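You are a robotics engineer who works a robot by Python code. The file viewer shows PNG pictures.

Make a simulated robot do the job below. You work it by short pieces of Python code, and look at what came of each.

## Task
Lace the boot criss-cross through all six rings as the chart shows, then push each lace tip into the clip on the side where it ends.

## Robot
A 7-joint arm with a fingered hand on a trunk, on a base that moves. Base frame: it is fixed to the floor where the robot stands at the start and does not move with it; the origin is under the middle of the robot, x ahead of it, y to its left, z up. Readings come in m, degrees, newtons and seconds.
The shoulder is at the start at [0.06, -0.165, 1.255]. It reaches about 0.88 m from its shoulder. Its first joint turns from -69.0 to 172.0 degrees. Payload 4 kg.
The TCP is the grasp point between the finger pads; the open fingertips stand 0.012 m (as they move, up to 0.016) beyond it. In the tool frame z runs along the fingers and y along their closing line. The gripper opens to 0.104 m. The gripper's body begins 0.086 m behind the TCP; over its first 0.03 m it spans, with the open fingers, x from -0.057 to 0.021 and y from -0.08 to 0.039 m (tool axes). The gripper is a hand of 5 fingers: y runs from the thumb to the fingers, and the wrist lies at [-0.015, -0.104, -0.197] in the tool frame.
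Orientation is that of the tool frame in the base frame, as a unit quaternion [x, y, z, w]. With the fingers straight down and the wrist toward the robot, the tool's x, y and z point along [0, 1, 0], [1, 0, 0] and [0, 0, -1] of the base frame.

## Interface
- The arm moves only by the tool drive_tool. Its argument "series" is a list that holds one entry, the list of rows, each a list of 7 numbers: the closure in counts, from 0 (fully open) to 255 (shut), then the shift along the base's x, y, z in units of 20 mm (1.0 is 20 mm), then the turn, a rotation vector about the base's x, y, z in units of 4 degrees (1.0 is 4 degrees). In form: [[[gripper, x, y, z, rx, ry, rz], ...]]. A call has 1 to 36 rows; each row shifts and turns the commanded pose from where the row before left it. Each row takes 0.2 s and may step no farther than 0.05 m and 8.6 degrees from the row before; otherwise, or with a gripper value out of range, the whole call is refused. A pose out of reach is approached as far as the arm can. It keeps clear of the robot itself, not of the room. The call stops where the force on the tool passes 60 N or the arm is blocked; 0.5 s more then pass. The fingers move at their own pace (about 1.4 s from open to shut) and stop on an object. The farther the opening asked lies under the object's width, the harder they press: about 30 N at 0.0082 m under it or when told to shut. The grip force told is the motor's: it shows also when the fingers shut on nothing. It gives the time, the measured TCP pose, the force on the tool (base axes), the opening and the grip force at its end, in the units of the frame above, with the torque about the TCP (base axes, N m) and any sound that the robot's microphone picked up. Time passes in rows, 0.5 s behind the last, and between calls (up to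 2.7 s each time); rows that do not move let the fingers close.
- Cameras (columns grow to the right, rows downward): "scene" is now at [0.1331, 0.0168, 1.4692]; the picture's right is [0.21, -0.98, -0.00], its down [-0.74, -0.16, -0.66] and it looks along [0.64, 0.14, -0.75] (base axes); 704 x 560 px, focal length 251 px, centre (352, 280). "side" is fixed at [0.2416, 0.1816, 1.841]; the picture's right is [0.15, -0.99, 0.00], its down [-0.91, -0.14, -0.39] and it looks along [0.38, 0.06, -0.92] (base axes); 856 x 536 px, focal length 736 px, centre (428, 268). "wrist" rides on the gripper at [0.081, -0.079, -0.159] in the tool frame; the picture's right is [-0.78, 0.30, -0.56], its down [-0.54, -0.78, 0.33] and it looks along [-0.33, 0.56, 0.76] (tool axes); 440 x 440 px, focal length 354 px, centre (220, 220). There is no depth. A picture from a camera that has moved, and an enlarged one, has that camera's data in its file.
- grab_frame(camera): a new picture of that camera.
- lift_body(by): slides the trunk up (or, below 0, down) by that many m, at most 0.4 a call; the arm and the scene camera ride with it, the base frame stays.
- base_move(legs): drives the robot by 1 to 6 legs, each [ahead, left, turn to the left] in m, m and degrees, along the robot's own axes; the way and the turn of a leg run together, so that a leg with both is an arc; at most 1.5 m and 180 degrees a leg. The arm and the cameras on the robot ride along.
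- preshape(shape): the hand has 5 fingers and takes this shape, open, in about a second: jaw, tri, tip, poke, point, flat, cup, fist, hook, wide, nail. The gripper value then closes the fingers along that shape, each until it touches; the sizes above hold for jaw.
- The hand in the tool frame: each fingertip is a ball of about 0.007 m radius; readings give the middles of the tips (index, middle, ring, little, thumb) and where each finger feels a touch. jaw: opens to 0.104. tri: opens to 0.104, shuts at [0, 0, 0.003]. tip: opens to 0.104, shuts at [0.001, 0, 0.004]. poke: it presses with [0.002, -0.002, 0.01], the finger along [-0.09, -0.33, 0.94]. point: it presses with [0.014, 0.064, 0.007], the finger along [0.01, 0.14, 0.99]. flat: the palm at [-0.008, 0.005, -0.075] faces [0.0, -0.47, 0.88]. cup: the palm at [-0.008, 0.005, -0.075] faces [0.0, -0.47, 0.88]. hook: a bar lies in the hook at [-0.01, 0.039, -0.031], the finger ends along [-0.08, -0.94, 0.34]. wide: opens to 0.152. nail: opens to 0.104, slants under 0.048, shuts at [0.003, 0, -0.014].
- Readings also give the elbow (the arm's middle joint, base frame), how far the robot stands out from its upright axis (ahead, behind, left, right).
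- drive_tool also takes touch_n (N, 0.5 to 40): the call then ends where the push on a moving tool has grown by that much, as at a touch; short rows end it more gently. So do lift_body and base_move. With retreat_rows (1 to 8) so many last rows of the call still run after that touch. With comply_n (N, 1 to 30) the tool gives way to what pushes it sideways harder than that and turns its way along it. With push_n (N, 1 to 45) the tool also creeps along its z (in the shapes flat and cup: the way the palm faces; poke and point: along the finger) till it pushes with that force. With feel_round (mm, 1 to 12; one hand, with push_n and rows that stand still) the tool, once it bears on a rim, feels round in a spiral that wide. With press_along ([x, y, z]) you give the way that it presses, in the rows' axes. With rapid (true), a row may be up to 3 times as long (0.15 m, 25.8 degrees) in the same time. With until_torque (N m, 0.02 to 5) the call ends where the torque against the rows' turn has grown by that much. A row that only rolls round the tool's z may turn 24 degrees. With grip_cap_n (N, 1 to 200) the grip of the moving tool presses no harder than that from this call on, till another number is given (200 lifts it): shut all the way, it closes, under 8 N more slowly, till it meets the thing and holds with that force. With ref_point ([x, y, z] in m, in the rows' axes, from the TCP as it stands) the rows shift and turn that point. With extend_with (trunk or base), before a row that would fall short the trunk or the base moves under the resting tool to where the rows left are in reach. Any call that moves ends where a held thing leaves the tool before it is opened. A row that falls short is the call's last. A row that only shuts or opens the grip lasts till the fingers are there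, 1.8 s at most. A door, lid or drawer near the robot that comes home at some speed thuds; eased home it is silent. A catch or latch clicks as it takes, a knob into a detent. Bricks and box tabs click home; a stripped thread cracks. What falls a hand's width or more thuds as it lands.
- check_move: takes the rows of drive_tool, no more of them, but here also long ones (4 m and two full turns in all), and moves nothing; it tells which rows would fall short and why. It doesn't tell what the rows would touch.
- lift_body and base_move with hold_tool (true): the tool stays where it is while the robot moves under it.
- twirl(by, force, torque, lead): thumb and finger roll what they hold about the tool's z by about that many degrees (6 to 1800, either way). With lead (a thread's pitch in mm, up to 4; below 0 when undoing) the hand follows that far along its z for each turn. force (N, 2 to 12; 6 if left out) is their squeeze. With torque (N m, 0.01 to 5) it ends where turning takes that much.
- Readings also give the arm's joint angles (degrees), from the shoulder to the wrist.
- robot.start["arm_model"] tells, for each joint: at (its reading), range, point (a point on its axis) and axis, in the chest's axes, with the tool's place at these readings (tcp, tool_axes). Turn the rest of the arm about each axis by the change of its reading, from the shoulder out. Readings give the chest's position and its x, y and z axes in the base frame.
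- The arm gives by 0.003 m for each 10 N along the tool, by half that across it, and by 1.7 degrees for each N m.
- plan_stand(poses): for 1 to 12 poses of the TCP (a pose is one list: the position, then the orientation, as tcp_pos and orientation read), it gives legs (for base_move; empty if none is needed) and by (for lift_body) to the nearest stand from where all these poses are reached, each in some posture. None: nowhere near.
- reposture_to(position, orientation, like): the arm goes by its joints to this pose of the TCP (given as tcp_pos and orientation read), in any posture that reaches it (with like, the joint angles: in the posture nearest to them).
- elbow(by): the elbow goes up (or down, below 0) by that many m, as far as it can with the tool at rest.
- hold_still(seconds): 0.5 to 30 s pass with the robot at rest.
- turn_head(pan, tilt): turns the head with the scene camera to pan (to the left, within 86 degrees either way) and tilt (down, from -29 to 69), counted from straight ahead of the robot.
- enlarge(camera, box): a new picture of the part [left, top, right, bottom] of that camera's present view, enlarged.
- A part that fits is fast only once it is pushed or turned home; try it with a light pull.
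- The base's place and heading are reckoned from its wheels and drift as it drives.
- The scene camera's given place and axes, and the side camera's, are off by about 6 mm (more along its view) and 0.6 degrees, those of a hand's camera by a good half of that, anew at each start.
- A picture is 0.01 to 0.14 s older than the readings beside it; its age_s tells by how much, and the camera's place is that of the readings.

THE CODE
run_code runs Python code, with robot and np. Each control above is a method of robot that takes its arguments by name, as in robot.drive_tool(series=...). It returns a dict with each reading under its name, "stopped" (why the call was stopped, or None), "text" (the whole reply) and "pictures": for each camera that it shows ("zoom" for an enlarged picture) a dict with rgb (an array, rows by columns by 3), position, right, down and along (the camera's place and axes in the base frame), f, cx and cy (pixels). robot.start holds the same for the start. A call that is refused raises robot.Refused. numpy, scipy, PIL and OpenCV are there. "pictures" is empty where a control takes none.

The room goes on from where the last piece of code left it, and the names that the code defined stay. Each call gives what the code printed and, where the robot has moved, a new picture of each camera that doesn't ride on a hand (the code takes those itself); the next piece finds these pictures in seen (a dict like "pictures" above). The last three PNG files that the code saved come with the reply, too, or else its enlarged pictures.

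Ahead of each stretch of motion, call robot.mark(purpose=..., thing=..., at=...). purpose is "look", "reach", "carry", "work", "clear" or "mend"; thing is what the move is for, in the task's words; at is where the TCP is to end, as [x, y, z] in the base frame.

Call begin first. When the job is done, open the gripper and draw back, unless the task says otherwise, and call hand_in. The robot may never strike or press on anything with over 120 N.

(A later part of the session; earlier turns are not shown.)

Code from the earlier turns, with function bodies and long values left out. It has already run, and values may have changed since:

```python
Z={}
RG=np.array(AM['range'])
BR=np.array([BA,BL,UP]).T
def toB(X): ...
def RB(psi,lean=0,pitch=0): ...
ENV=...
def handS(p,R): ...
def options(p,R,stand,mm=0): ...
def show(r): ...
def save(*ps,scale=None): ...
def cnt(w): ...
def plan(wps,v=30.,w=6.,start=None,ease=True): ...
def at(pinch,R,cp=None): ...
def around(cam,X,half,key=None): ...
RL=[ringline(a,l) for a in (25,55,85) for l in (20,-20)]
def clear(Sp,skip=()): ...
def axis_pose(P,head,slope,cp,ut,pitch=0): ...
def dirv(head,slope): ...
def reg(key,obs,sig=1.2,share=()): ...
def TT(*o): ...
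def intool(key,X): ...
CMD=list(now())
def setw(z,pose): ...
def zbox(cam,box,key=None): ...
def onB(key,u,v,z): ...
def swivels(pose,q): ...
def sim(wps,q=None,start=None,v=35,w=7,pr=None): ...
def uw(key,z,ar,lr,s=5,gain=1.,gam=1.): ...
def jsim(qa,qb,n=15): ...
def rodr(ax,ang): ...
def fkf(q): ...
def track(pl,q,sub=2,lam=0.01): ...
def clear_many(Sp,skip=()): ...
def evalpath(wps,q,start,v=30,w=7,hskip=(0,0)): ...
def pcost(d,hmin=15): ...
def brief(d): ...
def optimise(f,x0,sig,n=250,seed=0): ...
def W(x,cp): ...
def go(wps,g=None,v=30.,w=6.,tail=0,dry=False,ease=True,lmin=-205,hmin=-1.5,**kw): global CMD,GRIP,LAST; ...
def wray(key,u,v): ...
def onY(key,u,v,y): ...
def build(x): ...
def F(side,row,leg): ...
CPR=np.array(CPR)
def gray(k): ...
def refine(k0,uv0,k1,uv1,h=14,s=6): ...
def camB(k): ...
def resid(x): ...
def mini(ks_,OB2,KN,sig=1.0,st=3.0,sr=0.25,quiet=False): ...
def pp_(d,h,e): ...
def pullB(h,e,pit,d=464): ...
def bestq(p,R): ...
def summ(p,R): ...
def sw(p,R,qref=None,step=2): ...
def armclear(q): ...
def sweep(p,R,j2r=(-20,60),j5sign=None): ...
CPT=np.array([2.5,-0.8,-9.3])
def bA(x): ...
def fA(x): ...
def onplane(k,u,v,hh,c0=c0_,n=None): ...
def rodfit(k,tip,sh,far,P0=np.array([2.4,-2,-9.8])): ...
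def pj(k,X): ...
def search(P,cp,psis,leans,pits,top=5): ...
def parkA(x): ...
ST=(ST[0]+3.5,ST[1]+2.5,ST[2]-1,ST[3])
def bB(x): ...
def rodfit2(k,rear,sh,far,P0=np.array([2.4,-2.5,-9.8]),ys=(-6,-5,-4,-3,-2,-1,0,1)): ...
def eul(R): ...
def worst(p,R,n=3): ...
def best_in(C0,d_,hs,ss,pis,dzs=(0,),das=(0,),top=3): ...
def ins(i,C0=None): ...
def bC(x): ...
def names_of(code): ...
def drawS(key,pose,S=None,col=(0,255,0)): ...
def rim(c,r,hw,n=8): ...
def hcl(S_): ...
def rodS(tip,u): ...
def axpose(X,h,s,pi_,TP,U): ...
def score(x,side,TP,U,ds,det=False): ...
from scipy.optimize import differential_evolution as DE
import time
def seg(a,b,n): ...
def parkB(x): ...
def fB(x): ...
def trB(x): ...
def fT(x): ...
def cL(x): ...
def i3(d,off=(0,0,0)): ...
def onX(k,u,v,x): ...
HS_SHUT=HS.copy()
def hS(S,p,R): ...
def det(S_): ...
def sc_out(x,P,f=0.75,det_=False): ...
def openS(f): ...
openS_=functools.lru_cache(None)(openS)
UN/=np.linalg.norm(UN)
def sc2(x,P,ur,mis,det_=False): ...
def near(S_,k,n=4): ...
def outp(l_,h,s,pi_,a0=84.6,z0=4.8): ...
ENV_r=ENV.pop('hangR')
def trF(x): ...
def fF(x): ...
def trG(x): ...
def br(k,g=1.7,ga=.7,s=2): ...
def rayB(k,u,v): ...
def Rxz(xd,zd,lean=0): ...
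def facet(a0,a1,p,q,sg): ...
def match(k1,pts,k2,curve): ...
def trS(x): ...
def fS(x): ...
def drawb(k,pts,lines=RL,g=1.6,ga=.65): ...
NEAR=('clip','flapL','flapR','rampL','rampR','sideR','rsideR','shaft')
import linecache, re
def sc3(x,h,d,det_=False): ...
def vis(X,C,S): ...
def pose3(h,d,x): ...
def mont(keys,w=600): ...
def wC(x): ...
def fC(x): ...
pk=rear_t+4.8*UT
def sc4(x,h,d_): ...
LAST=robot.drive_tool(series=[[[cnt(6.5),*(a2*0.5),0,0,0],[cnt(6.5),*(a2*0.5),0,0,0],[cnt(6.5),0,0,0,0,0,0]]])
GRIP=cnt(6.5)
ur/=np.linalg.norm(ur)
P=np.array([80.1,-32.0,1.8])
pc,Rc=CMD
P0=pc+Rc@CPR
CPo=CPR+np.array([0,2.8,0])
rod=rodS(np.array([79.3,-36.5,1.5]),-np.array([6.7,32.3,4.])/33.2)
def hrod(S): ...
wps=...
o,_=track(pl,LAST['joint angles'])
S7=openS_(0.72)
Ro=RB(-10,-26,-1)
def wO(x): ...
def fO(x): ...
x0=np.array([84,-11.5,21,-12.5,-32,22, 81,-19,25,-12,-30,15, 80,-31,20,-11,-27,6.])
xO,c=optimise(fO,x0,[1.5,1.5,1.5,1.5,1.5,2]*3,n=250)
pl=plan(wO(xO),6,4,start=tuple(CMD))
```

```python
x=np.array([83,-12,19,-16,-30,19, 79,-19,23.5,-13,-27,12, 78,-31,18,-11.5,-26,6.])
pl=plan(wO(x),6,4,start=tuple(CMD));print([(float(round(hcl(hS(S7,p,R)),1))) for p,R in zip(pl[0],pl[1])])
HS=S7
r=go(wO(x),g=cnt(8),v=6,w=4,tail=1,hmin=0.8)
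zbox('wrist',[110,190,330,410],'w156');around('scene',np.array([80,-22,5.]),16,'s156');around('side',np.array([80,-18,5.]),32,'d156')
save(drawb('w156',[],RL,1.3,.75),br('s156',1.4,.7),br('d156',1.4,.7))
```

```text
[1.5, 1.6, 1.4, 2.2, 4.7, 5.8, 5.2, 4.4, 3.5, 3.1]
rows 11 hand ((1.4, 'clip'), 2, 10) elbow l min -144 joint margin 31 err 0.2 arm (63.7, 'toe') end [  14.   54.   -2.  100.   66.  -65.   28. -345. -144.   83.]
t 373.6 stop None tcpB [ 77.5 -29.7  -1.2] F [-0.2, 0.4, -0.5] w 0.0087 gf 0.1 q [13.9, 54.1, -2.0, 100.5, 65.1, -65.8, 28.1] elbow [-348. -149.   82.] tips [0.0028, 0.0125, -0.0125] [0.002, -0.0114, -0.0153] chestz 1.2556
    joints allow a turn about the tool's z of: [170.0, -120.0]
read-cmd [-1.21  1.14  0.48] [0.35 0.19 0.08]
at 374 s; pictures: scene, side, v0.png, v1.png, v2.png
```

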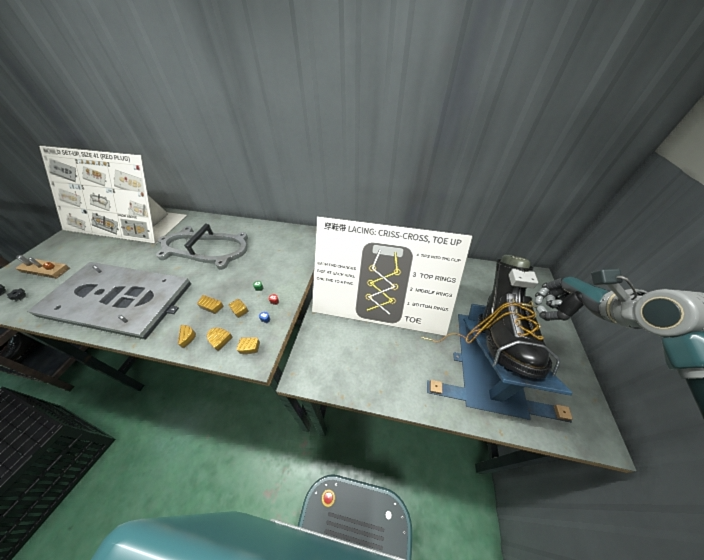

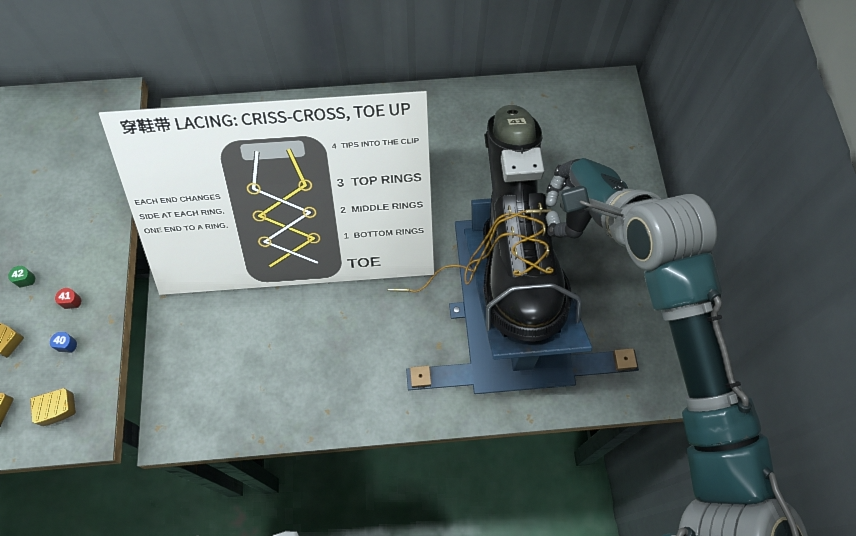

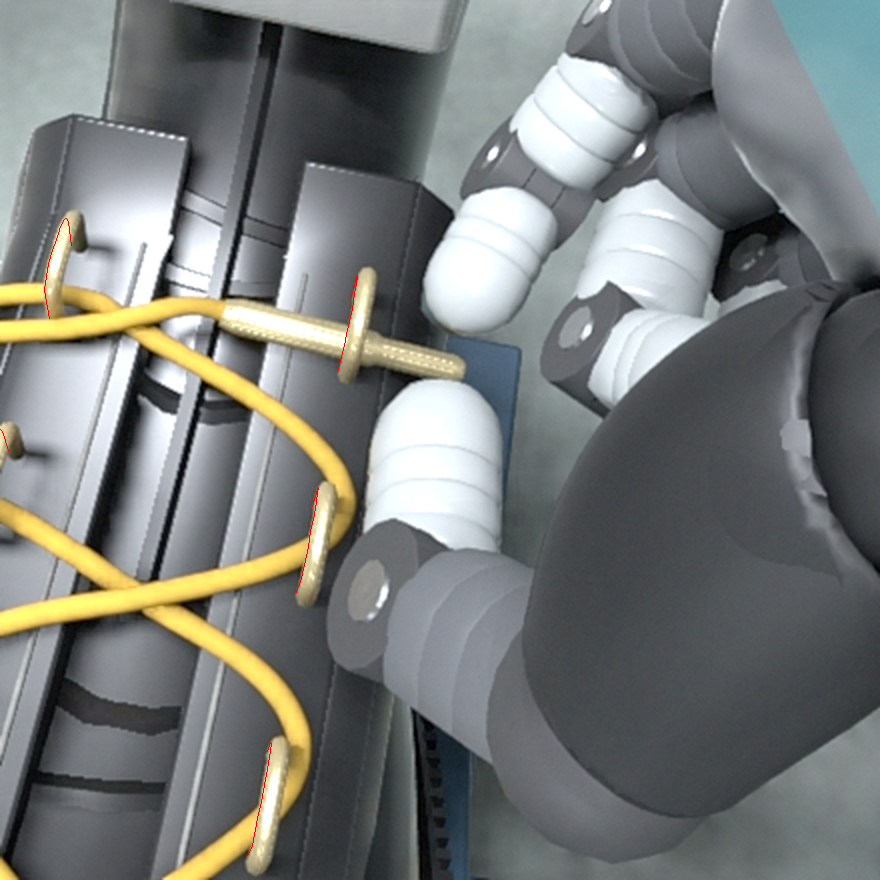

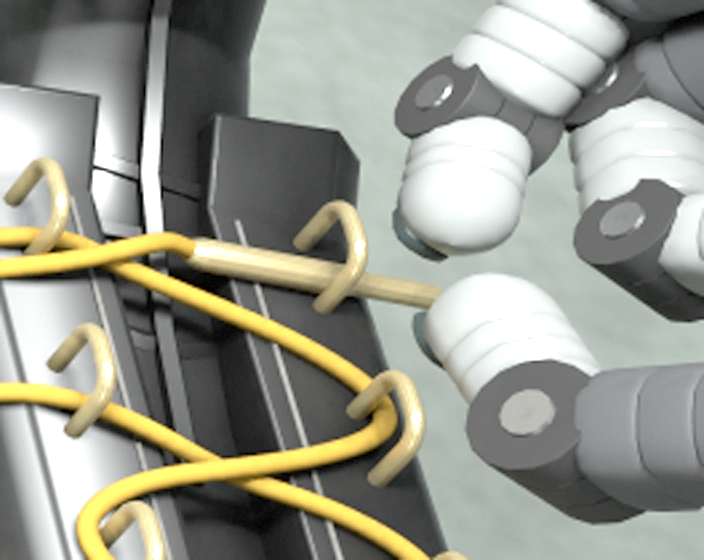

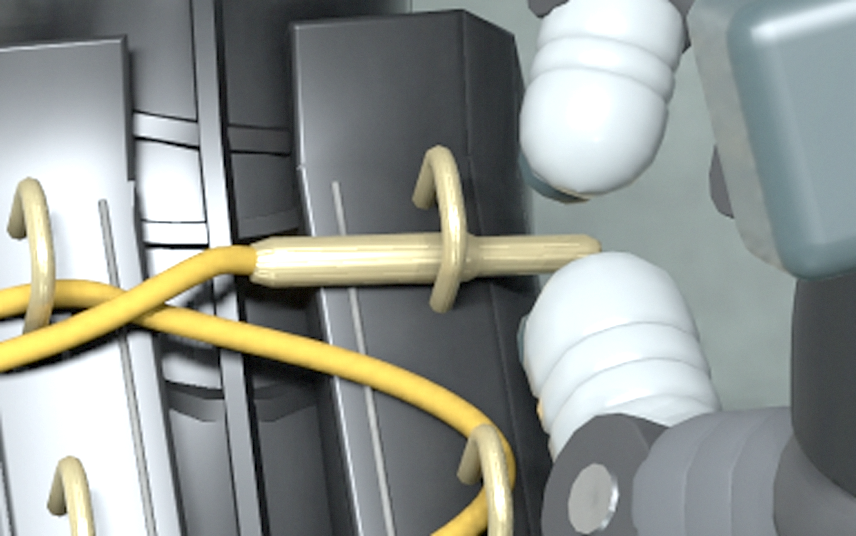

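```python
reg('w156',[(F('R',3,'f'),(346,377)),(F('R',2,'f'),(307,600)),(F('R',1,'f'),(258,868)),(F('L',3,'b'),(80,243)),(F('L',2,'b'),(15,452))],sig=3)
reg('s156',[(F('L',3,'b'),(13,199)),(F('L',2,'b'),(56,363)),(F('L',2,'f'),(74,430)),(F('R',3,'b'),(301,243)),(F('R',3,'f'),(322,306)),(F('R',2,'f'),(377,479))],sig=2)
reg('d156',[(F('L',3,'b'),(17,229)),(F('L',2,'b'),(57,506)),(F('R',3,'b'),(423,198)),(F('R',3,'f'),(440,304))],sig=1.5)
print('rear',TT(('w156',223,314),('s156',190,252),('d156',252,263)))
print('tip',TT(('w156',465,369),('d156',601,250)))
for z in (1,2,3): print(z,onB('w156',223,314,z),onB('w156',465,369,z),onB('d156',252,263,z),onB('d156',601,250,z))
```

```text
w156 shift [ 1.19  1.36 -2.91] res [ 1.9 -2.   0.4 -1.5  0.8 -0.9 -2.2  3.  -1.1  1.7]
s156 shift [ 0.8   0.58 -1.5 ] res [-0.5  1.   0.4  2.2 -0.4 -0.2  0.8  0.2 -0.4 -1.3  0.1 -1.9]
d156 shift [ 0.73 -0.26 -1.93] res [ 0.5  1.7  1.1 -0.2 -0.7  1.4 -0.8 -3. ]
rear (array([83.7, -1.9,  2. ]), [0.0001, 0.0001, 0.0002])
tip (array([ 80.9, -35.2,   5.2]), [0.0002, 0.0002])
1 [84.1 -1.7  1. ] [ 82.8 -35.6   1. ] [84.4 -2.1  1. ] [ 82.8 -36.2   1. ]
2 [83.6 -1.8  2. ] [ 82.4 -35.5   2. ] [83.9 -1.9  2. ] [ 82.3 -36.    2. ]
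3 [83.2 -1.9  3. ] [ 82.  -35.4   3. ] [83.4 -1.7  3. ] [ 81.8 -35.8   3. ]
at 374 s; pictures: none, as the robot has not moved
```

```python
pc,Rc=CMD
Xs=np.array(TT(('s156',528,411),('d156',592,497))[0]);Xi=np.array(TT(('s156',434,92),('w156',492,153))[0])
for x in (8.5,9.2): 
    t_=onX('w156',367,590,x);print(t_,Xs-(pc+Rc@t_))
print(TT(('s156',528,411),('d156',592,497),('w156',367,590)),intool('w156',TT(('s156',528,411),('d156',592,497),('w156',367,590))[0]))
print(Z['w156']['dl'],toB(np.array(LAST['tcp_pos']))-pc)
```

```text
[  8.5 -33.7 -22. ] [0.3579 0.9236 0.9404]
[  9.2 -34.1 -23.3] [ 0.7161  0.8002 -0.5416]
(array([ 45.5, -25.6,  24. ]), [0.0002, 0.0003, 0.0003]) [ 10.3481 -35.0046 -26.133 ]
[ 1.1909  1.3592 -2.9066] [-1.2057  1.1376  0.477 ]
at 374 s; pictures: none, as the robot has not moved
```

```python
CMD[0]=pc+np.array([0.8,1.1,-1.2])
Ro=RB(-5,-25,-1);Pg=np.array([82.4,-31.6,2.0])
wps=[at(Pg+[-0.2,-0.8,3.5],RB(-7,-25.5,-1),CPo),at(Pg,Ro,CPo)]
print(det(hS(S7,*wps[-1])))
r=go(wps,v=2.2,w=2,touch_n=2.5,hmin=-0.5,tail=1)
zbox('wrist',[150,230,310,390],'w157');around('scene',np.array([80,-27,5.]),13,'s157');around('side',np.array([80,-25,5.]),24,'d157')
save(drawb('w157',[],RL,1.3,.75),br('s157',1.4,.7),br('d157',1.4,.7))
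```

```text
{'flapR': 2.1, 'rampR': 3.4, 'sideR': 1.9, 'rsideR': 2.0, 'shaft': -2.6}
rows 6 hand ((-2.6, 'shaft'), 4, 5) elbow l min -143 joint margin 44 err 0.0 arm (106.9, 'toe') end [  16.   54.   -4.   97.   69.  -66.   20. -337. -142.   83.]
Traceback (most recent call last):
  File "code361", line 5, in <module>
    r=go(wps,v=2.2,w=2,touch_n=2.5,hmin=-0.5,tail=1)
  File "code73", line 11, in go
    assert o[:,8].min()>lmin and o[:,11].max()<3 and hc[0][0]>hmin,'elbow/reach/clearance'
           ^^^^^^^^^^^^^^^^^^^^^^^^^^^^^^^^^^^^^^^^^^^^^^^^^^^^^^^
AssertionError: elbow/reach/clearance
at 374 s; pictures: none, as the robot has not moved
```

```python
around('side',np.array([160,0,40.]),60,'d158');around('scene',np.array([150,0,40.]),34,'s158');zbox('wrist',[0,0,440,440],'w158')
for k,kk in (('d158','d156'),('s158','s156'),('w158','w156')): Z[k]['dl']=Z[kk]['dl']
circ=lambda a,r,z:[(a+r*np.cos(t),r*np.sin(t),z) for t in np.linspace(0,2*np.pi,40)]
box=[[(116,24.3,47.5),(116,-24.3,47.5),(151,-24.3,47.5),(151,24.3,47.5),(116,24.3,47.5)]]
save(drawb('d158',[(124.5,13.8,47.3),(124.1,-13.1,47.7)],box,1.4,.7),drawb('s158',[(124.5,13.8,47.3),(124.1,-13.1,47.7)],box,1.4,.7),drawb('w158',[],box,1.4,.7))
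```

```text
at 374 s; pictures: v0.png, v1.png, v2.png
```

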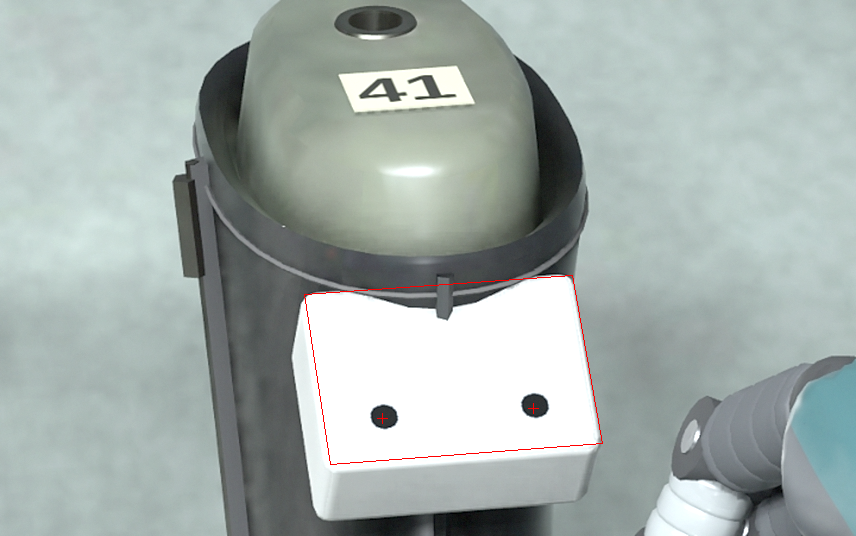

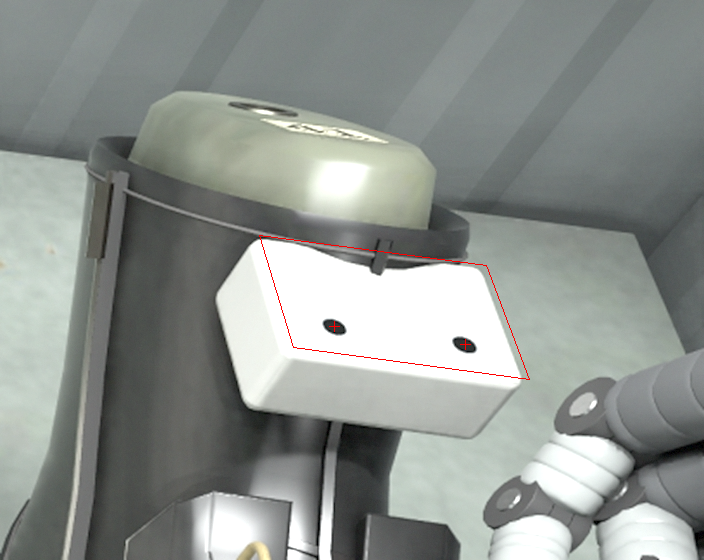

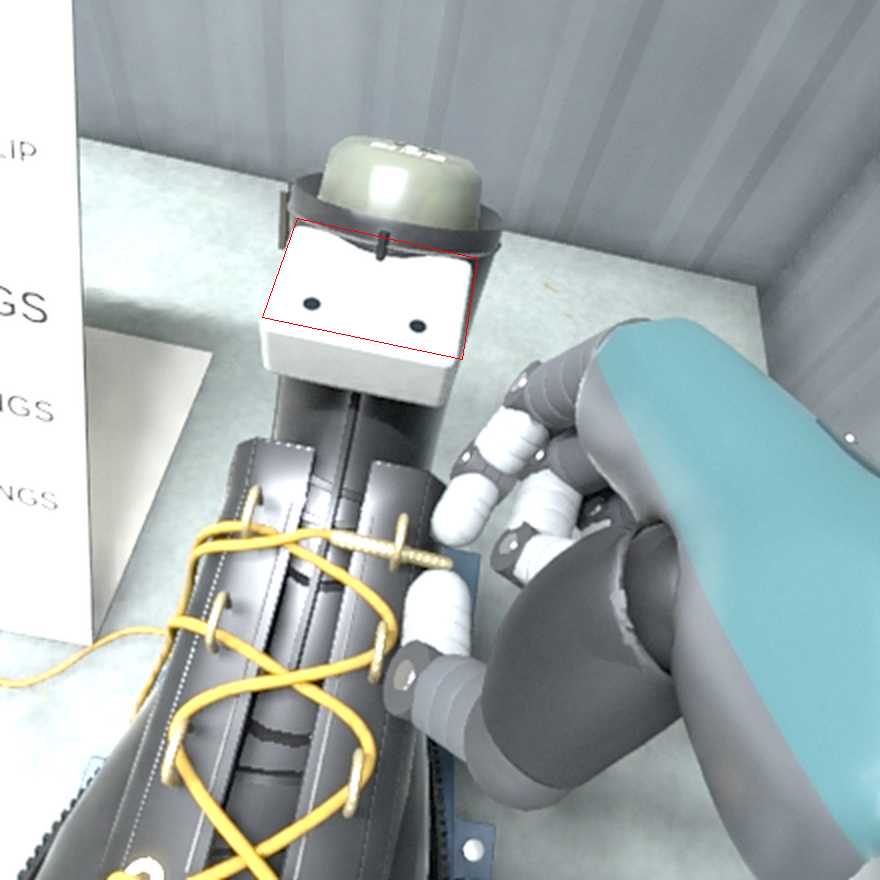

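```python
print('rim front top',TT(('d158',445,277),('s158',385,240),('w158',385,233)))
print('seam foot',TT(('d158',444,318),('s158',377,272),('w158',381,259)))
print('label',TT(('d158',352,112),('s158',296,134)),'socket',TT(('d158',375,21),('s158',263,108)))
for z in (45,55): print(onB('d158',197,120,z),onB('d158',588,195,z))
ENV['shaft']=(np.array([190,0,-22.]),np.array([46,22,80.]),None)
ENV['shaft2']=(np.array([190,0,-22.]),np.array([36,37,80.]),None)
ENV['dome']=(np.array([192,0,60.]),np.array([36,28,22.]),None)
ENV['instep']=(np.array([130,0,-50.]),np.array([26,34,45.]),None)
ENV['instep2']=(np.array([135,0,-20.]),np.array([20,22,45.]),None)
NEAR=NEAR+('shaft2','instep','instep2')
print(det(hS(S7,*wps[-1])))
r=go(wps,v=2.2,w=2,touch_n=2.5,hmin=-0.5,tail=1)
zbox('wrist',[150,230,310,390],'w157');around('scene',np.array([80,-27,5.]),13,'s157');around('side',np.array([80,-25,5.]),24,'d157')
save(drawb('w157',[],RL,1.3,.75),br('s157',1.4,.7),br('d157',1.4,.7))
```

```text
rim front top (array([148.9,   0.3,  52.5]), [0.0007, 0.0005, 0.0011])
seam foot (array([144. ,   0.4,  47.2]), [0.0004, 0.0003, 0.0005])
label (array([186.4,  10.7,  50.1]), [0.0009, 0.0009]) socket (array([222.4,  -0.4,  26.5]), [0.0001, 0.0001])
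[191.2  38.7  45. ] [169.1 -30.1  45. ]
[184.6  40.3  55. ] [162.8 -27.7  55. ]
{'flapR': 2.1, 'rampR': 3.4, 'sideR': 1.9, 'rsideR': 2.0}
rows 6 hand ((1.9, 'sideR'), 4, 5) elbow l min -143 joint margin 44 err 0.0 arm (106.9, 'toe') end [  16.   54.   -4.   97.   69.  -66.   20. -337. -142.   83.]
t 375.0 stop None tcpB [ 79.6 -31.   -7.6] F [-0.5, 0.4, -0.1] w 0.0087 gf 0.1 q [15.5, 54.1, -3.5, 97.9, 68.4, -66.3, 21.3] elbow [-341. -143.   85.] tips [0.0028, 0.0125, -0.0125] [0.002, -0.0114, -0.0153] chestz 1.2556
    joints allow a turn about the tool's z of: [180.0, -110.0]
read-cmd [-1.25 -1.22  1.11] [ 0.19  0.3  -0.19]
at 375 s; pictures: scene, side, v0.png, v1.png, v2.png
```

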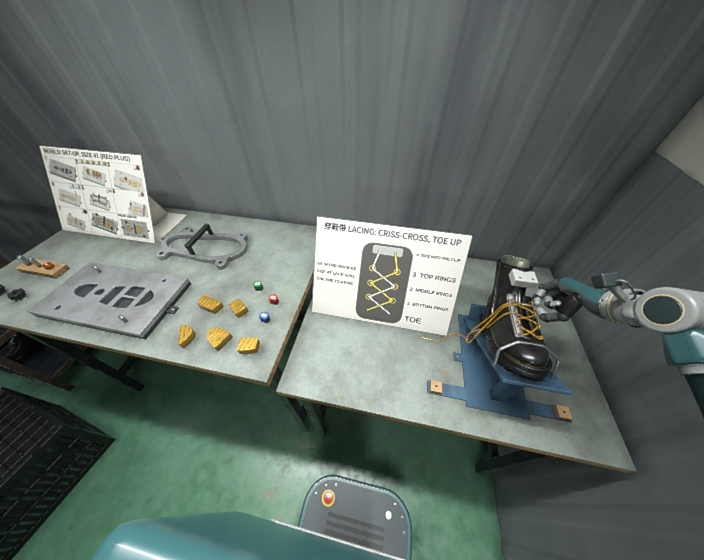

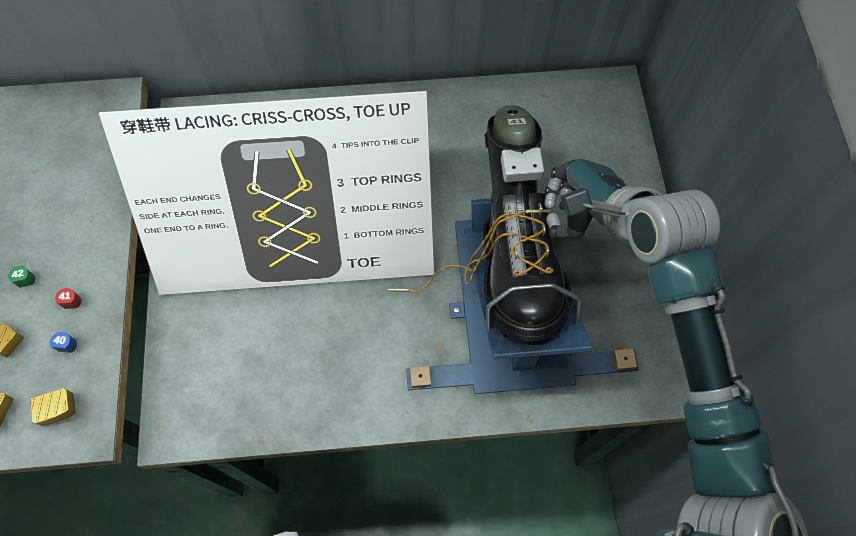

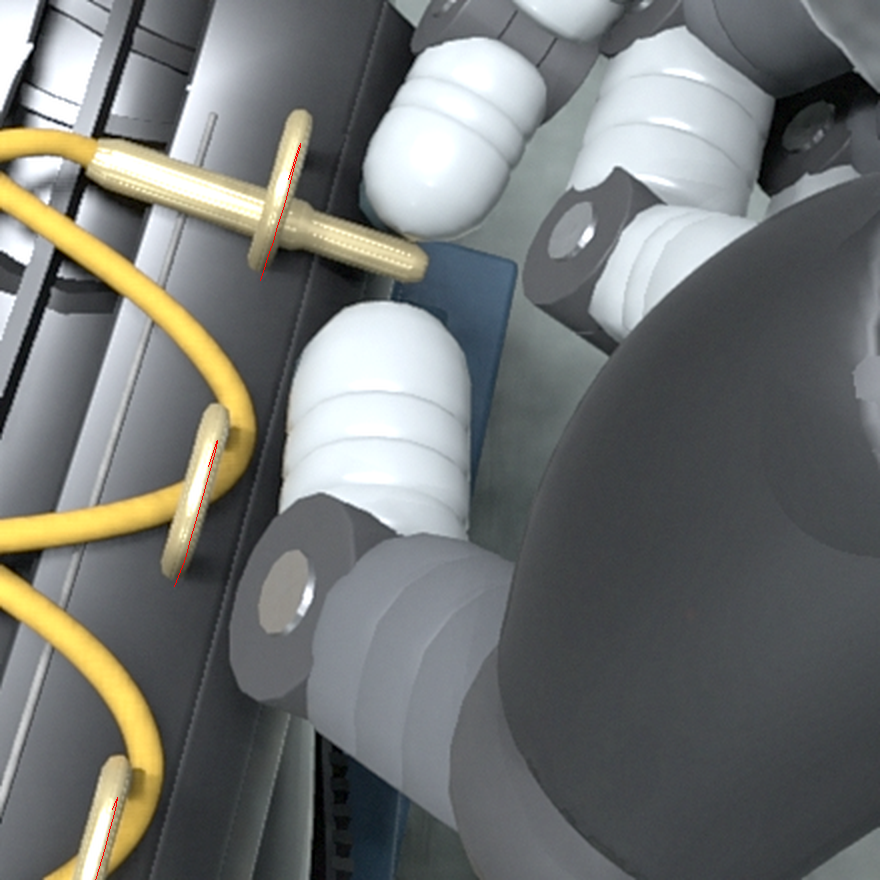

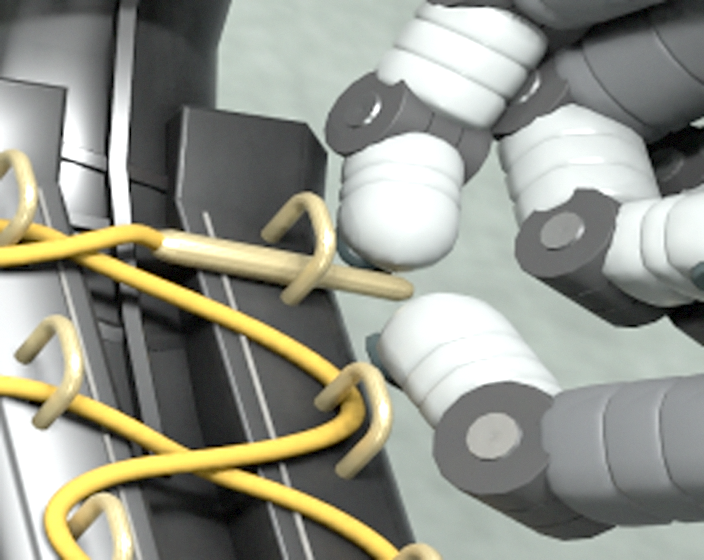

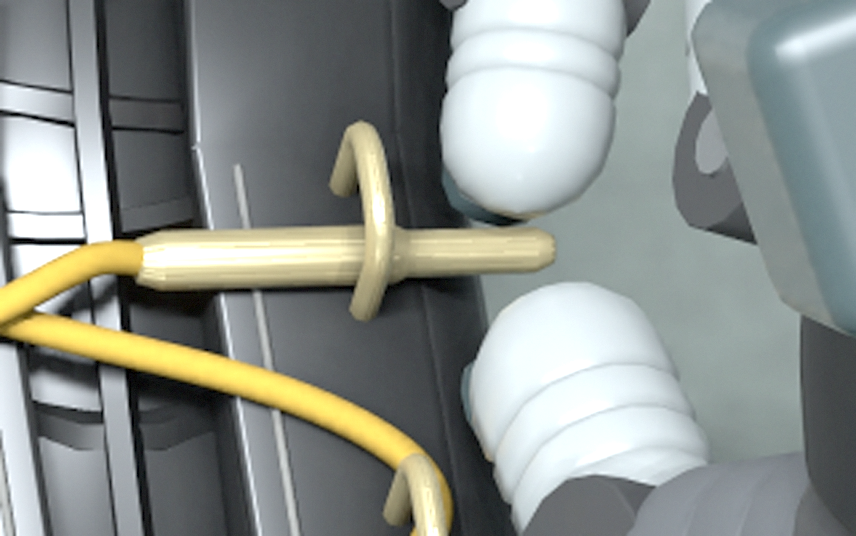

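```python
pc,Rc=CMD
reg('w157',[(F('R',3,'f'),(261,264)),(F('R',2,'f'),(175,571))],sig=1.5)
reg('s157',[(F('L',2,'b'),(24,356)),(F('L',2,'f'),(42,422)),(F('R',3,'b'),(270,236)),(F('R',3,'f'),(290,298)),(F('R',2,'f'),(345,471))],sig=2)
reg('d157',[(F('R',3,'b'),(343,188)),(F('R',3,'f'),(363,311))],sig=1.5)
for X in ((82.2,-35.6,2.3),(82.4,-31.6,2.2),(83.7,-1.9,2.1)): print(np.round(intool('w157',X),1),np.round(Rc.T@(np.array(X)-pc),1))
print('tip ray',[onX('w157',427,268,x) for x in (-2,-1,0,1,2)])
print(TT(('s157',494,436),('w157',286,592)))
X=np.array(TT(('s157',494,436),('w157',286,592))[0]);print(intool('w157',X))
```

```text
w157 shift [-1.1  -0.39 -1.14] res [-0.2  0.9  0.1 -0.6]
s157 shift [ 0.66  0.86 -1.24] res [ 0.6  1.8 -0.3  0.3 -0.1 -0.2 -0.3 -0.7  0.1 -1.3]
d157 shift [ 0.15  0.22 -0.23] res [-0.1  0.8  0.1 -0.8]
[  0.4   2.7 -13.3] [ -0.5   1.6 -12.5]
[  4.    2.5 -11.5] [  3.1   1.5 -10.7]
[30.9  1.2  1.1] [30.   0.2  2. ]
tip ray [array([-2. ,  5.6, -8.6]), array([ -1. ,   4.6, -10.5]), array([  0. ,   3.6, -12.3]), array([  1. ,   2.7, -14.1]), array([  2. ,   1.7, -15.9])]
(array([ 45.5, -28.9,  17. ]), [0.0003, 0.0003])
[  9.5199 -34.7094 -24.5736]
at 375 s; pictures: none, as the robot has not moved
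```

```python
CMD[0]=pc+Z['w157']['dl']*0.8
pc,Rc=CMD;sh_=Rc@np.array([1.7,2.3,-1.0]);sh=BR@sh_/20
print(det(hS(HS_SHUT,pc+sh_,Rc)))
LAST=robot.drive_tool(series=[[[GRIP,*(sh*0.6),0,0,0],[255.,*(sh*0.4),0,0,0],[255.,0,0,0,0,0,0],[255.,0,0,0,0,0,0],[255.,0,0,0,0,0,0]]],grip_cap_n=5);GRIP=255;show(LAST)
CMD[0]=pc+sh_;HS=HS_SHUT
zbox('wrist',[150,230,310,390],'w159');around('side',np.array([80,-25,5.]),24,'d159')
save(drawb('w159',[],RL,1.3,.75),br('d159',1.4,.7))
```

```text
{'flapR': 2.2, 'rampR': 1.7, 'sideR': 2.0, 'rsideR': 2.1, 'rings': 4.6}
t 376.5 stop None tcpB [ 80.7 -30.6  -6.8] F [0.5, -0.1, 0.6] w 0.0001 gf 5.4 q [16.6, 53.8, -4.1, 97.4, 68.2, -66.6, 21.3] elbow [-336. -141.   84.] tips [0.0048, 0.0059, -0.0136] [0.003, -0.0095, -0.0153] chestz 1.2556
    mean force: [0.35, -0.13, -0.2]
    touch: [[0.0015, 0.001, -0.0083], -, -, -, [0.0, -0.0026, -0.0077]]
    joints allow a turn about the tool's z of: [180.0, -110.0]
at 376 s; pictures: scene, side, v0.png, v1.png
```

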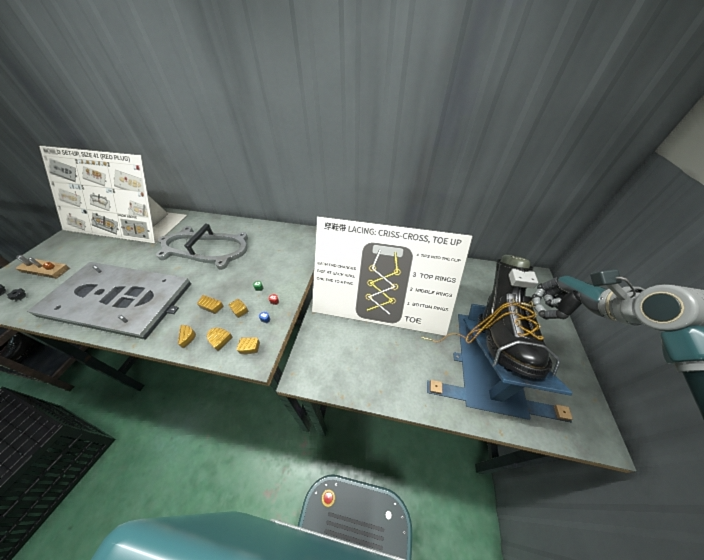

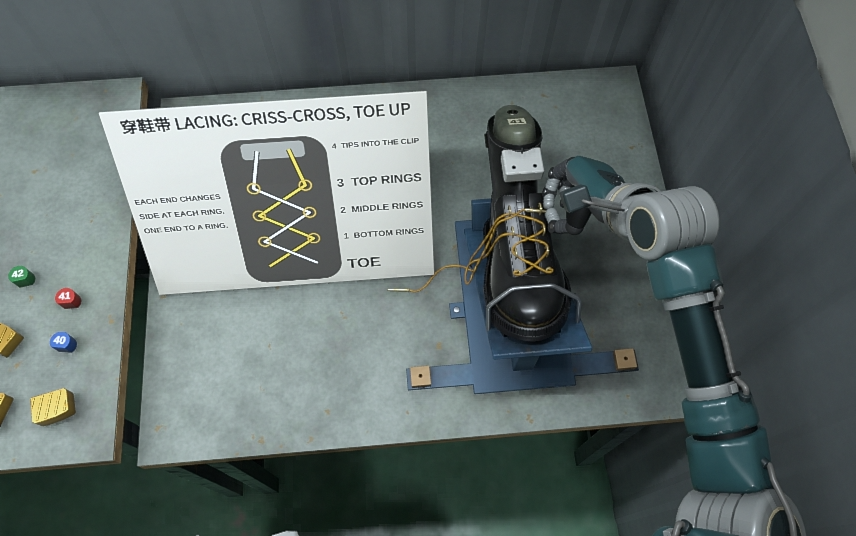

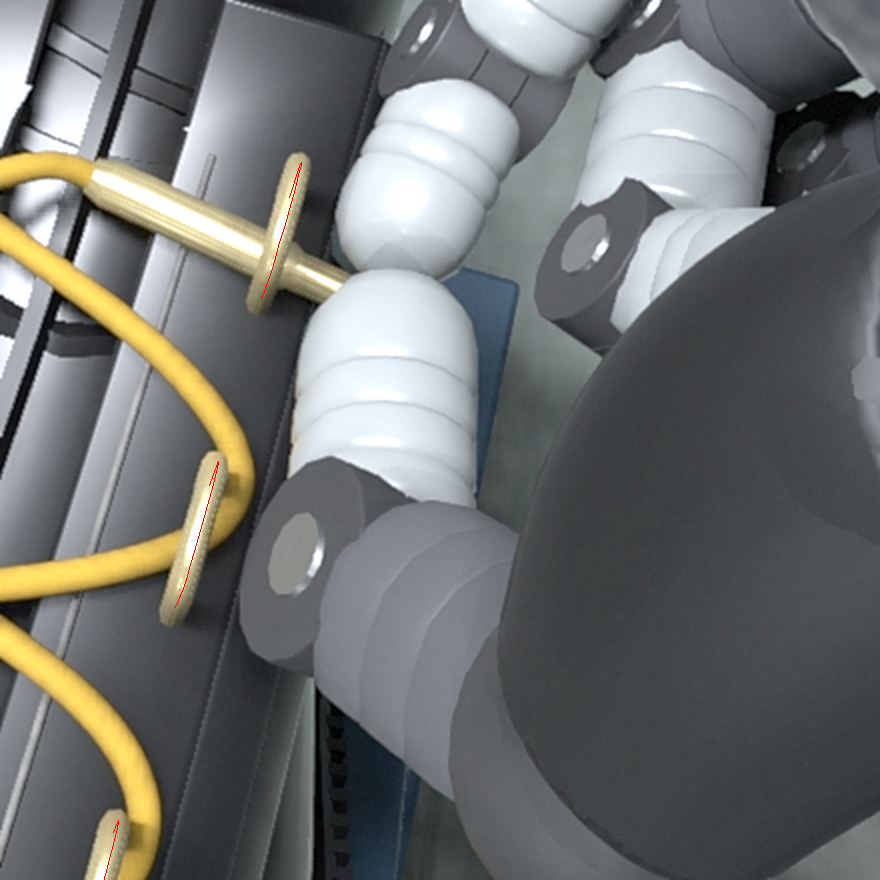

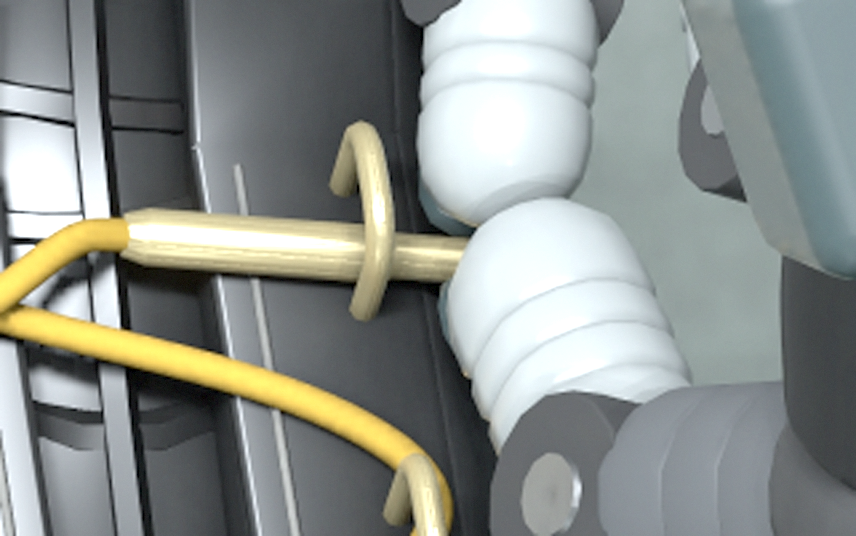

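```python
print(ENV_r)
def best_arm(p,R,j5pos=None):
    o=options(p,R,ST)
    if o is None or len(o[0])==0: return None
    best=None
    for q in o[0]:
        m=np.minimum(q-RG[:,0],RG[:,1]-q).min();c=armclear(q)[0]
        if q[0]<-30 or q[0]>80: continue
        s=min(m,c)
        if best is None or s>best[0]: best=(s,m,c,q)
    return best
t0=time.time()
for psi in (-120,-90,-60,-30,0,30,60,90,120,150,180):
    out=[]
    for P in ((30,-120),(30,-160),(100,-120),(100,-160),(170,-120),(170,-160)):
        p,R=at((*P,-199),RB(psi,-3,2),CPT);hc=clear(hS(openS_(1.1),p,R),('table',))
        s='h%4.0f %-6s'%hc
        if hc[0]>3:
            b=best_arm(p,R);s+=' none   ' if b is None else ' m%3.0f c%3.0f'%b[1:3]
        else: s+=' '*10
        out.append(s)
    print('%4d'%psi,' | '.join(out))
print(time.time()-t0)
```

```text
(array([  40,  -68, -130]), array([30,  8, 70]), None)
-120 h -49 flapR            | h -37 lowR             | h -66 instep           | h -38 instep           | h -80 shaft2           | h -41 shaft2          
 -90 h -49 flapR            | h -42 toe              | h -49 flapR            | h -38 lowR             | h -67 instep2           | h -39 instep          
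 -60 h -71 toe              | h -31 toe              | h -45 boot             | h -21 instep           | h -59 shaft2           | h -24 shaft2          
 -30 h -35 boot             | h -31 toe              | h -38 boot             | h -13 boot             | h -45 instep           | h -14 instep          
   0 h -37 toe              | h  -3 plate            | h -15 boot             | h   6 toe    m 41 c 41 | h -15 boot             | h  25 lowR   m 37 c 41
  30 h  15 plate  m 34 c 29 | h -14 wall             | h  21 plate  m 33 c 29 | h -14 wall             | h  22 base   none    | h -14 wall            
  60 h  -4 wall             | h -44 wall             | h  -4 wall             | h -44 wall             | h  -4 wall             | h -44 wall            
  90 h  -5 wall             | h -45 wall             | h  -5 wall             | h -45 wall             | h  -5 wall             | h -45 wall            
 120 h   2 plate            | h -28 wall             | h   2 plate            | h -28 wall             | h  11 plate  none    | h -28 wall            
 150 h  -1 plate            | h -20 wall             | h  -6 plate            | h -20 wall             | h  -4 plate            | h -20 wall            
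 180 h  -5 plate            | h  18 wall   none    | h  -8 plate            | h  18 wall   none    | h  -0 plate            | h  18 wall   none   
0.512826681137085
at 376 s; pictures: none, as the robot has not moved
```

```python
S11=openS_(1.1)
for a_ in (20,60,100,140):
    print('a',a_)
    for l_ in (-105,-115,-125,-135,-145,-155,-170):
        ok=[]
        for psi in range(-20,100,5):
            c=max(clear(hS(S11,*at((a_,l_,-199),RB(psi,ln,2),CPT)),('table',))[0] for ln in (-6,0))
            if c>5: ok.append(psi)
        bs=[best_arm(*at((a_,l_,-199),RB(psi,-4,2),CPT)) for psi in (ok[:1]+ok[-1:])]
        print('  ',l_,ok[:1],ok[-1:],[None if b is None else (round(b[1]),round(b[2])) for b in bs])
for psi,pi_ in ((-120,-30),(-140,-30),(-140,-45),(-160,-45),(160,-44),(180,-44),(200,-44)):
    p,R=at((45,-108,-176),RB(psi,-5,pi_),pk);b=best_arm(p,R)
    print(psi,pi_,clear(handS(p,R)),None if b is None else (round(b[1]),round(b[2]),np.round(b[3])),'rod',np.round(R@UN,2))
```

```text
a 20
   -105 [30] [50] [(52, 41), (19, 19)]
   -115 [25] [60] [(55, 39), (25, 2)]
   -125 [20] [45] [(59, 36), (10, 3)]
   -135 [15] [40] [(64, 35), (1, -1)]
   -145 [10] [30] [(68, 34), (11, 1)]
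   -155 [5] [25] [(67, 33), (12, -1)]
   -170 [-5] [15] [(65, 37), (3, 0)]
a 60
   -105 [30] [50] [(47, 41), (23, 19)]
   -115 [25] [60] [(43, 39), (37, 2)]
   -125 [20] [45] [(38, 36), (7, 3)]
   -135 [10] [40] [(68, 44), (2, -1)]
   -145 [5] [30] [(69, 43), (8, 1)]
   -155 [0] [25] [(70, 42), (9, -1)]
   -170 [-10] [15] [(71, 47), (1, 0)]
a 100
   -105 [30] [45] [(42, 41), (27, 23)]
   -115 [25] [60] [(45, 39), None]
   -125 [20] [45] [(41, 36), (5, 3)]
   -135 [10] [40] [(46, 44), (0, -1)]
   -145 [5] [30] [(44, 43), (5, 1)]
   -155 [-15] [25] [(49, 49), (23, -1)]
   -170 [-20] [15] [(66, 53), (9, 0)]
a 140
   -105 [15] [40] [(50, 46), (23, 29)]
   -115 [10] [55] [(51, 50), None]
   -125 [5] [45] [(52, 52), None]
   -135 [0] [40] [(53, 53), None]
   -145 [-5] [30] [(54, 53), (18, 1)]
   -155 [-15] [25] [(46, 46), (23, -1)]
   -170 [-20] [15] [(55, 50), (13, 0)]
-120 -30 (3.2, 'toe') (13, 7, array([ 76., -10., 113.,  79., -83., -55.,  50.])) rod [ 0.9  -0.43 -0.09]
-140 -30 (-0.1, 'toe') (13, 4, array([ 80., -10., 118.,  79., -91., -53.,  73.])) rod [ 0.7  -0.71 -0.09]
-140 -45 (7.6, 'table') (19, 19, array([ 21.,  59., -34.,  83.,  63., -68., 153.])) rod [ 0.71 -0.7  -0.07]
-160 -45 (-5.7, 'toe') (12, -2, array([ 76., -11., 115.,  86., -67., -60.,  77.])) rod [ 0.43 -0.9  -0.07]
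160 -44 (-31.7, 'plate') (34, -19, array([  76.,   60., -113.,   84.,   75.,  -52., -124.])) rod [-0.25 -0.97 -0.07]
180 -44 (-21.4, 'toe') (5, -17, array([ 60., -18.,  91.,  86., -56., -72., 110.])) rod [ 0.09 -0.99 -0.07]
200 -44 (-6.2, 'toe') (12, -2, array([ 76., -11., 115.,  85., -68., -60.,  78.])) rod [ 0.43 -0.9  -0.07]
at 376 s; pictures: none, as the robot has not moved
```

```python
reg('w159',[(F('R',3,'f'),(258,306)),(F('R',2,'f'),(172,619))],sig=1.5)
CMD[0]=CMD[0]+Z['w159']['dl']*0.7
pc,Rc=CMD;pk=np.array([2.0,-1.5,-9.4]);print(pc+Rc@pk,Rc@UN)
reg('d159',[(F('R',3,'b'),(343,188)),(F('R',3,'f'),(363,311))],sig=1.5)
print('rear',TT(('w159',90,176),('d159',127,236)))
def outR(l_,h,s,pi_,a0=84.3,z0=4.5):
    u=dirv(h,s);P=np.array([a0,-20,z0])+u*(l_+20)/u[1];return axis_pose(P,h,s,pk,UN,pi_)
spec=[(-35,86,-10,0,83.2,4.2),(-42,88,-6,1),(-52,90,-2,2),(-68,92,2,3)]
wd=[outR(*s_) for s_ in spec]
for p,R in wd: print(np.round(p+R@pk,1),eul(R),clear(handS(p,R)),det(rodS(p+R@(pk-3*UN),-(R@UN))))
q_now=np.array(LAST['joint angles']);RING=np.array([85,-20,9.])
dd=evalpath(wd,q_now,CMD,v=4,w=3);print(brief(dd))
def wU(x): return [at((86,-90,28),RB(*x[0:3]),pk),at((x[12],-112,115),RB(*x[3:6]),pk),at((x[13],-125,240),RB(*x[6:9]),pk),at((x[14],-130,325),RB(*x[9:12]),pk)]
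def wK(x): return [at((x[15],x[16],200),RB(*x[0:3]),pk),at((x[17],x[18],50),RB(*x[3:6]),pk),at((112,-152,-70),RB(*x[6:9]),pk),at((98,-143,-142),RB(*x[9:12]),pk),at((60,-113,-176),RB(*x[12:15]),pk)]
xu=np.array([0,8,4, -5,35,4, -12,50,0, -18,54,-4, 88,88,88.])
xk=np.array([-45,45,-15, -80,28,-30, -115,10,-40, -138,0,-44, -148,-4,-45, 100,-150,108,-155.])
d1=evalpath(wU(xu),dd['q'],wd[-1],v=20,w=6);print(brief(d1))
d2=evalpath(wK(xk),d1['q'],wU(xu)[-1],v=30,w=7);print(brief(d2));print(np.round(d2['o'][::2]))
```

```text
w159 shift [ 1.07 -0.12 -0.56] res [ 0.2  1.  -0.2 -1. ]
[ 81.6362 -31.2608   0.9125] [0.0689 0.97   0.2331]
d159 shift [ 0.15  0.22 -0.23] res [-0.1  0.8  0.1 -0.8]
rear (array([85.9, -1. ,  3.4]), [0.0001, 0.0001])
[ 82.2 -35.    1.5] [ -5.2 -21.5  -0.2] (4.6, 'rampR') {'flapR': 1.5, 'sideR': 1.1, 'rings': 0.6}
[ 83.5 -42.    2.2] [ -3.  -17.6   0.9] (9.5, 'rsideR') {'flapR': 2.2, 'sideR': 1.8, 'rings': 1.6}
[ 84.3 -52.    3.4] [ -0.7 -13.6   2. ] (17.6, 'instep') {'flapR': 2.6, 'sideR': 2.2, 'rings': 2.3}
[ 86.  -68.    6.2] [ 1.5 -9.6  3.1] (30.4, 'instep') {}
{'hand': 3.0, 'arm': 109.0, 'el': -154.0, 'm': 46.0, 'err': 0.0, 'step': 2.0, 'L': 74.0, 'q': [19.0, 58.0, -7.0, 97.0, 62.0, -65.0, 12.0], 'elb': [-334.0, -154.0, 103.0], 'n': 12}
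{'hand': 34.0, 'arm': 128.0, 'el': -162.0, 'm': 1.0, 'err': 0.0, 'step': 12.0, 'L': 483.0, 'q': [104.0, 53.0, -78.0, 89.0, 33.0, -114.0, 6.0], 'elb': [-201.0, -131.0, 327.0], 'n': 20}
{'hand': 9.0, 'arm': 15.0, 'el': -167.0, 'm': 1.0, 'err': 0.0, 'step': 12.0, 'L': 874.0, 'q': [42.0, 64.0, -66.0, 79.0, 73.0, -59.0, 164.0], 'elb': [-296.0, -167.0, 156.0], 'n': 26}
[[ 105.   53.  -81.   88.   36. -114.   10. -200. -129.  330.    1.    0.]
 [ 105.   51.  -90.   79.   43. -114.   20. -189. -120.  333.    1.    0.]
 [ 102.   47.  -93.   67.   49. -114.   28. -169. -104.  321.    1.    0.]
 [  96.   44.  -90.   56.   54. -113.   36. -155.  -93.  300.    2.    0.]
 [  92.   42.  -86.   46.   58. -112.   44. -145.  -83.  280.    3.    0.]
 [  87.   40.  -83.   35.   63. -109.   50. -137.  -72.  261.    6.    0.]
 [  83.   39.  -79.   29.   67. -106.   58. -137.  -70.  244.    9.    0.]
 [  79.   43.  -74.   32.   72. -102.   71. -152.  -86.  225.   13.    0.]
 [  73.   47.  -70.   37.   76.  -97.   85. -174. -104.  205.   18.    0.]
 [  65.   51.  -66.   44.   81.  -89.   99. -201. -123.  185.   26.    0.]
 [  58.   56.  -64.   54.   82.  -80.  116. -231. -140.  170.   35.    0.]
 [  51.   59.  -63.   62.   82.  -70.  134. -258. -152.  159.   38.    0.]
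 [  44.   63.  -65.   75.   76.  -61.  157. -288. -164.  156.   15.    0.]]
at 376 s; pictures: none, as the robot has not moved
```

```python
U2=np.array([85.9,-1,3.4])-(pc+Rc@pk)+np.array([0,0,0.8]);U2=Rc.T@U2/np.linalg.norm(U2);U2=(2*U2+UN)/np.linalg.norm(2*U2+UN);print(U2)
def outR(l_,h,s,pi_,a0=84.3,z0=4.5):
    u=dirv(h,s);P=np.array([a0,-20,z0])+u*(l_+20)/u[1];return axis_pose(P,h,s,pk,U2,pi_)
spec=[(-36,85,-7,0,83.6,4.2),(-43,88,-4,1),(-53,90,-1,2),(-68,92,3,3)]
wd=[outR(*s_) for s_ in spec]
for p,R in wd: print(np.round(p+R@pk,1),eul(R),clear(handS(p,R)),det(rodS(p+R@(pk-3*U2),-(R@U2))))
dd=evalpath(wd,q_now,CMD,v=4,w=3)
def wU(x): return [at((86,-90,28),RB(*x[0:3]),pk),at((x[12],-112,115),RB(*x[3:6]),pk),at((x[13],x[15],240),RB(*x[6:9]),pk),at((x[14],x[16],335),RB(*x[9:12]),pk)]
def mis(P):
    p,R=P;X=p+R@pk;v=RING-X;return np.degrees(np.arccos((R@UN)@v/np.linalg.norm(v)))
def fUK(x):
    wu=wU(x[:17]);wk=wK(x[17:]);d1=evalpath(wu,dd['q'],wd[-1],v=30,w=8);d2=evalpath(wk,d1['q'],wu[-1],v=40,w=8.4,hskip=(0,3))
    hl=clear(handS(*wk[-1]),('table',))[0];ht=clear(handS(*wk[-1]))[0]
    rod=wk[-1][1]@UN;hd=np.degrees(np.arctan2(rod[1],rod[0]))
    c=pcost(d1)+pcost(d2,hmin=12)+sum(6*max(0,mis(P)-m_) for P,m_ in zip(wu,(25,25,22,18)))+10*max(0,12-min(d1['m'],d2['m']))
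    return c+15*max(0,9-hl)+15*max(0,6-ht)+4*max(0,abs(hd+56)-4)+4*max(0,abs(rod[2])*57-8)
xu=np.array([2,8,4, 5,35,10, 8,48,14, 10,52,14, 88,88,88,-125,-130.])
x0=np.r_[xu,xk];sig=np.r_[[6,5,6]*4,[8,10,12,10,12],[10,8,8]*4,[4,3,3],[12]*4]
t0=time.time();xUK,c=optimise(fUK,x0,sig,n=700);print(time.time()-t0,c);print(np.round(xUK))
wu=wU(xUK[:17]);wk=wK(xUK[17:]);d1=evalpath(wu,dd['q'],wd[-1],v=20,w=6);print(brief(d1),[round(mis(P)) for P in wu]);d2=evalpath(wk,d1['q'],wu[-1],v=30,w=7);print(brief(d2));print(np.round(d2['o'][::2]))
```

```text
[0.9591 0.0271 0.2819]
[ 82.2 -36.    2.2] [ -3.4 -23.4   0.2] (5.4, 'rampR') {'flapR': 1.8, 'sideR': 1.4, 'rings': 0.9}
[ 83.5 -43.    2.9] [ -0.1 -20.3   1.2] (10.5, 'rsideR') {'flapR': 2.4, 'sideR': 2.0, 'rings': 1.7}
[ 84.3 -53.    3.9] [  2.1 -17.3   2.1] (18.5, 'rsideR') {'flapR': 2.7, 'sideR': 2.3, 'rings': 2.8}
[ 86. -68.   7.] [  4.4 -13.3   3. ] (30.6, 'instep') {}
54.915067195892334 1494.9476847543183
[   6.   -1.    1.   -1.   32.    0.   -1.   36.    3.   -3.   40.    2.   88.   96.   91. -116. -146.  -25.   30.   -1. -100.   10.  -18. -138.    3.  -33. -140.    3.  -35. -150.   -1.  -38.   99.
 -148.  113. -150.]
{'hand': 37.0, 'arm': 134.0, 'el': -165.0, 'm': 6.0, 'err': 0.0, 'step': 5.0, 'L': 465.0, 'q': [78.0, 53.0, -31.0, 94.0, 28.0, -109.0, -10.0], 'elb': [-198.0, -134.0, 245.0], 'n': 21} [8, 6, 21, 18]
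{'hand': 11.0, 'arm': 20.0, 'el': -135.0, 'm': 1.0, 'err': 0.0, 'step': 9.0, 'L': 872.0, 'q': [27.0, 51.0, -31.0, 75.0, 57.0, -83.0, 156.0], 'elb': [-296.0, -128.0, 83.0], 'n': 29}
[[  76.   53.  -31.   94.   27. -109.   -8. -200. -134.  237.    6.    0.]
 [  69.   53.  -31.   95.   24. -109.    3. -205. -134.  211.    6.    0.]
 [  64.   51.  -31.   92.   21. -110.   13. -205. -128.  189.    5.    0.]
 [  62.   48.  -30.   88.   18. -113.   23. -196. -116.  176.    2.    0.]
 [  66.   50.  -40.   82.   24. -114.   40. -196. -121.  191.    1.    0.]
 [  71.   51.  -50.   76.   33. -114.   56. -193. -123.  209.    1.    0.]
 [  73.   50.  -55.   70.   40. -114.   69. -188. -121.  217.    1.    0.]
 [  73.   49.  -55.   64.   44. -114.   80. -183. -116.  214.    1.    0.]
 [  70.   48.  -52.   59.   47. -114.   91. -181. -111.  203.    1.    0.]
 [  66.   48.  -47.   58.   49. -111.  103. -189. -113.  185.    4.    0.]
 [  59.   49.  -42.   58.   53. -107.  116. -201. -116.  165.    8.    0.]
 [  53.   49.  -38.   59.   55. -101.  128. -217. -118.  143.   14.    0.]
 [  46.   48.  -36.   58.   56.  -94.  133. -230. -115.  120.   21.    0.]
 [  37.   49.  -34.   63.   57.  -87.  141. -258. -117.   96.   28.    0.]
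 [  27.   51.  -31.   75.   57.  -83.  156. -296. -128.   83.   16.    0.]]
at 376 s; pictures: none, as the robot has not moved
```

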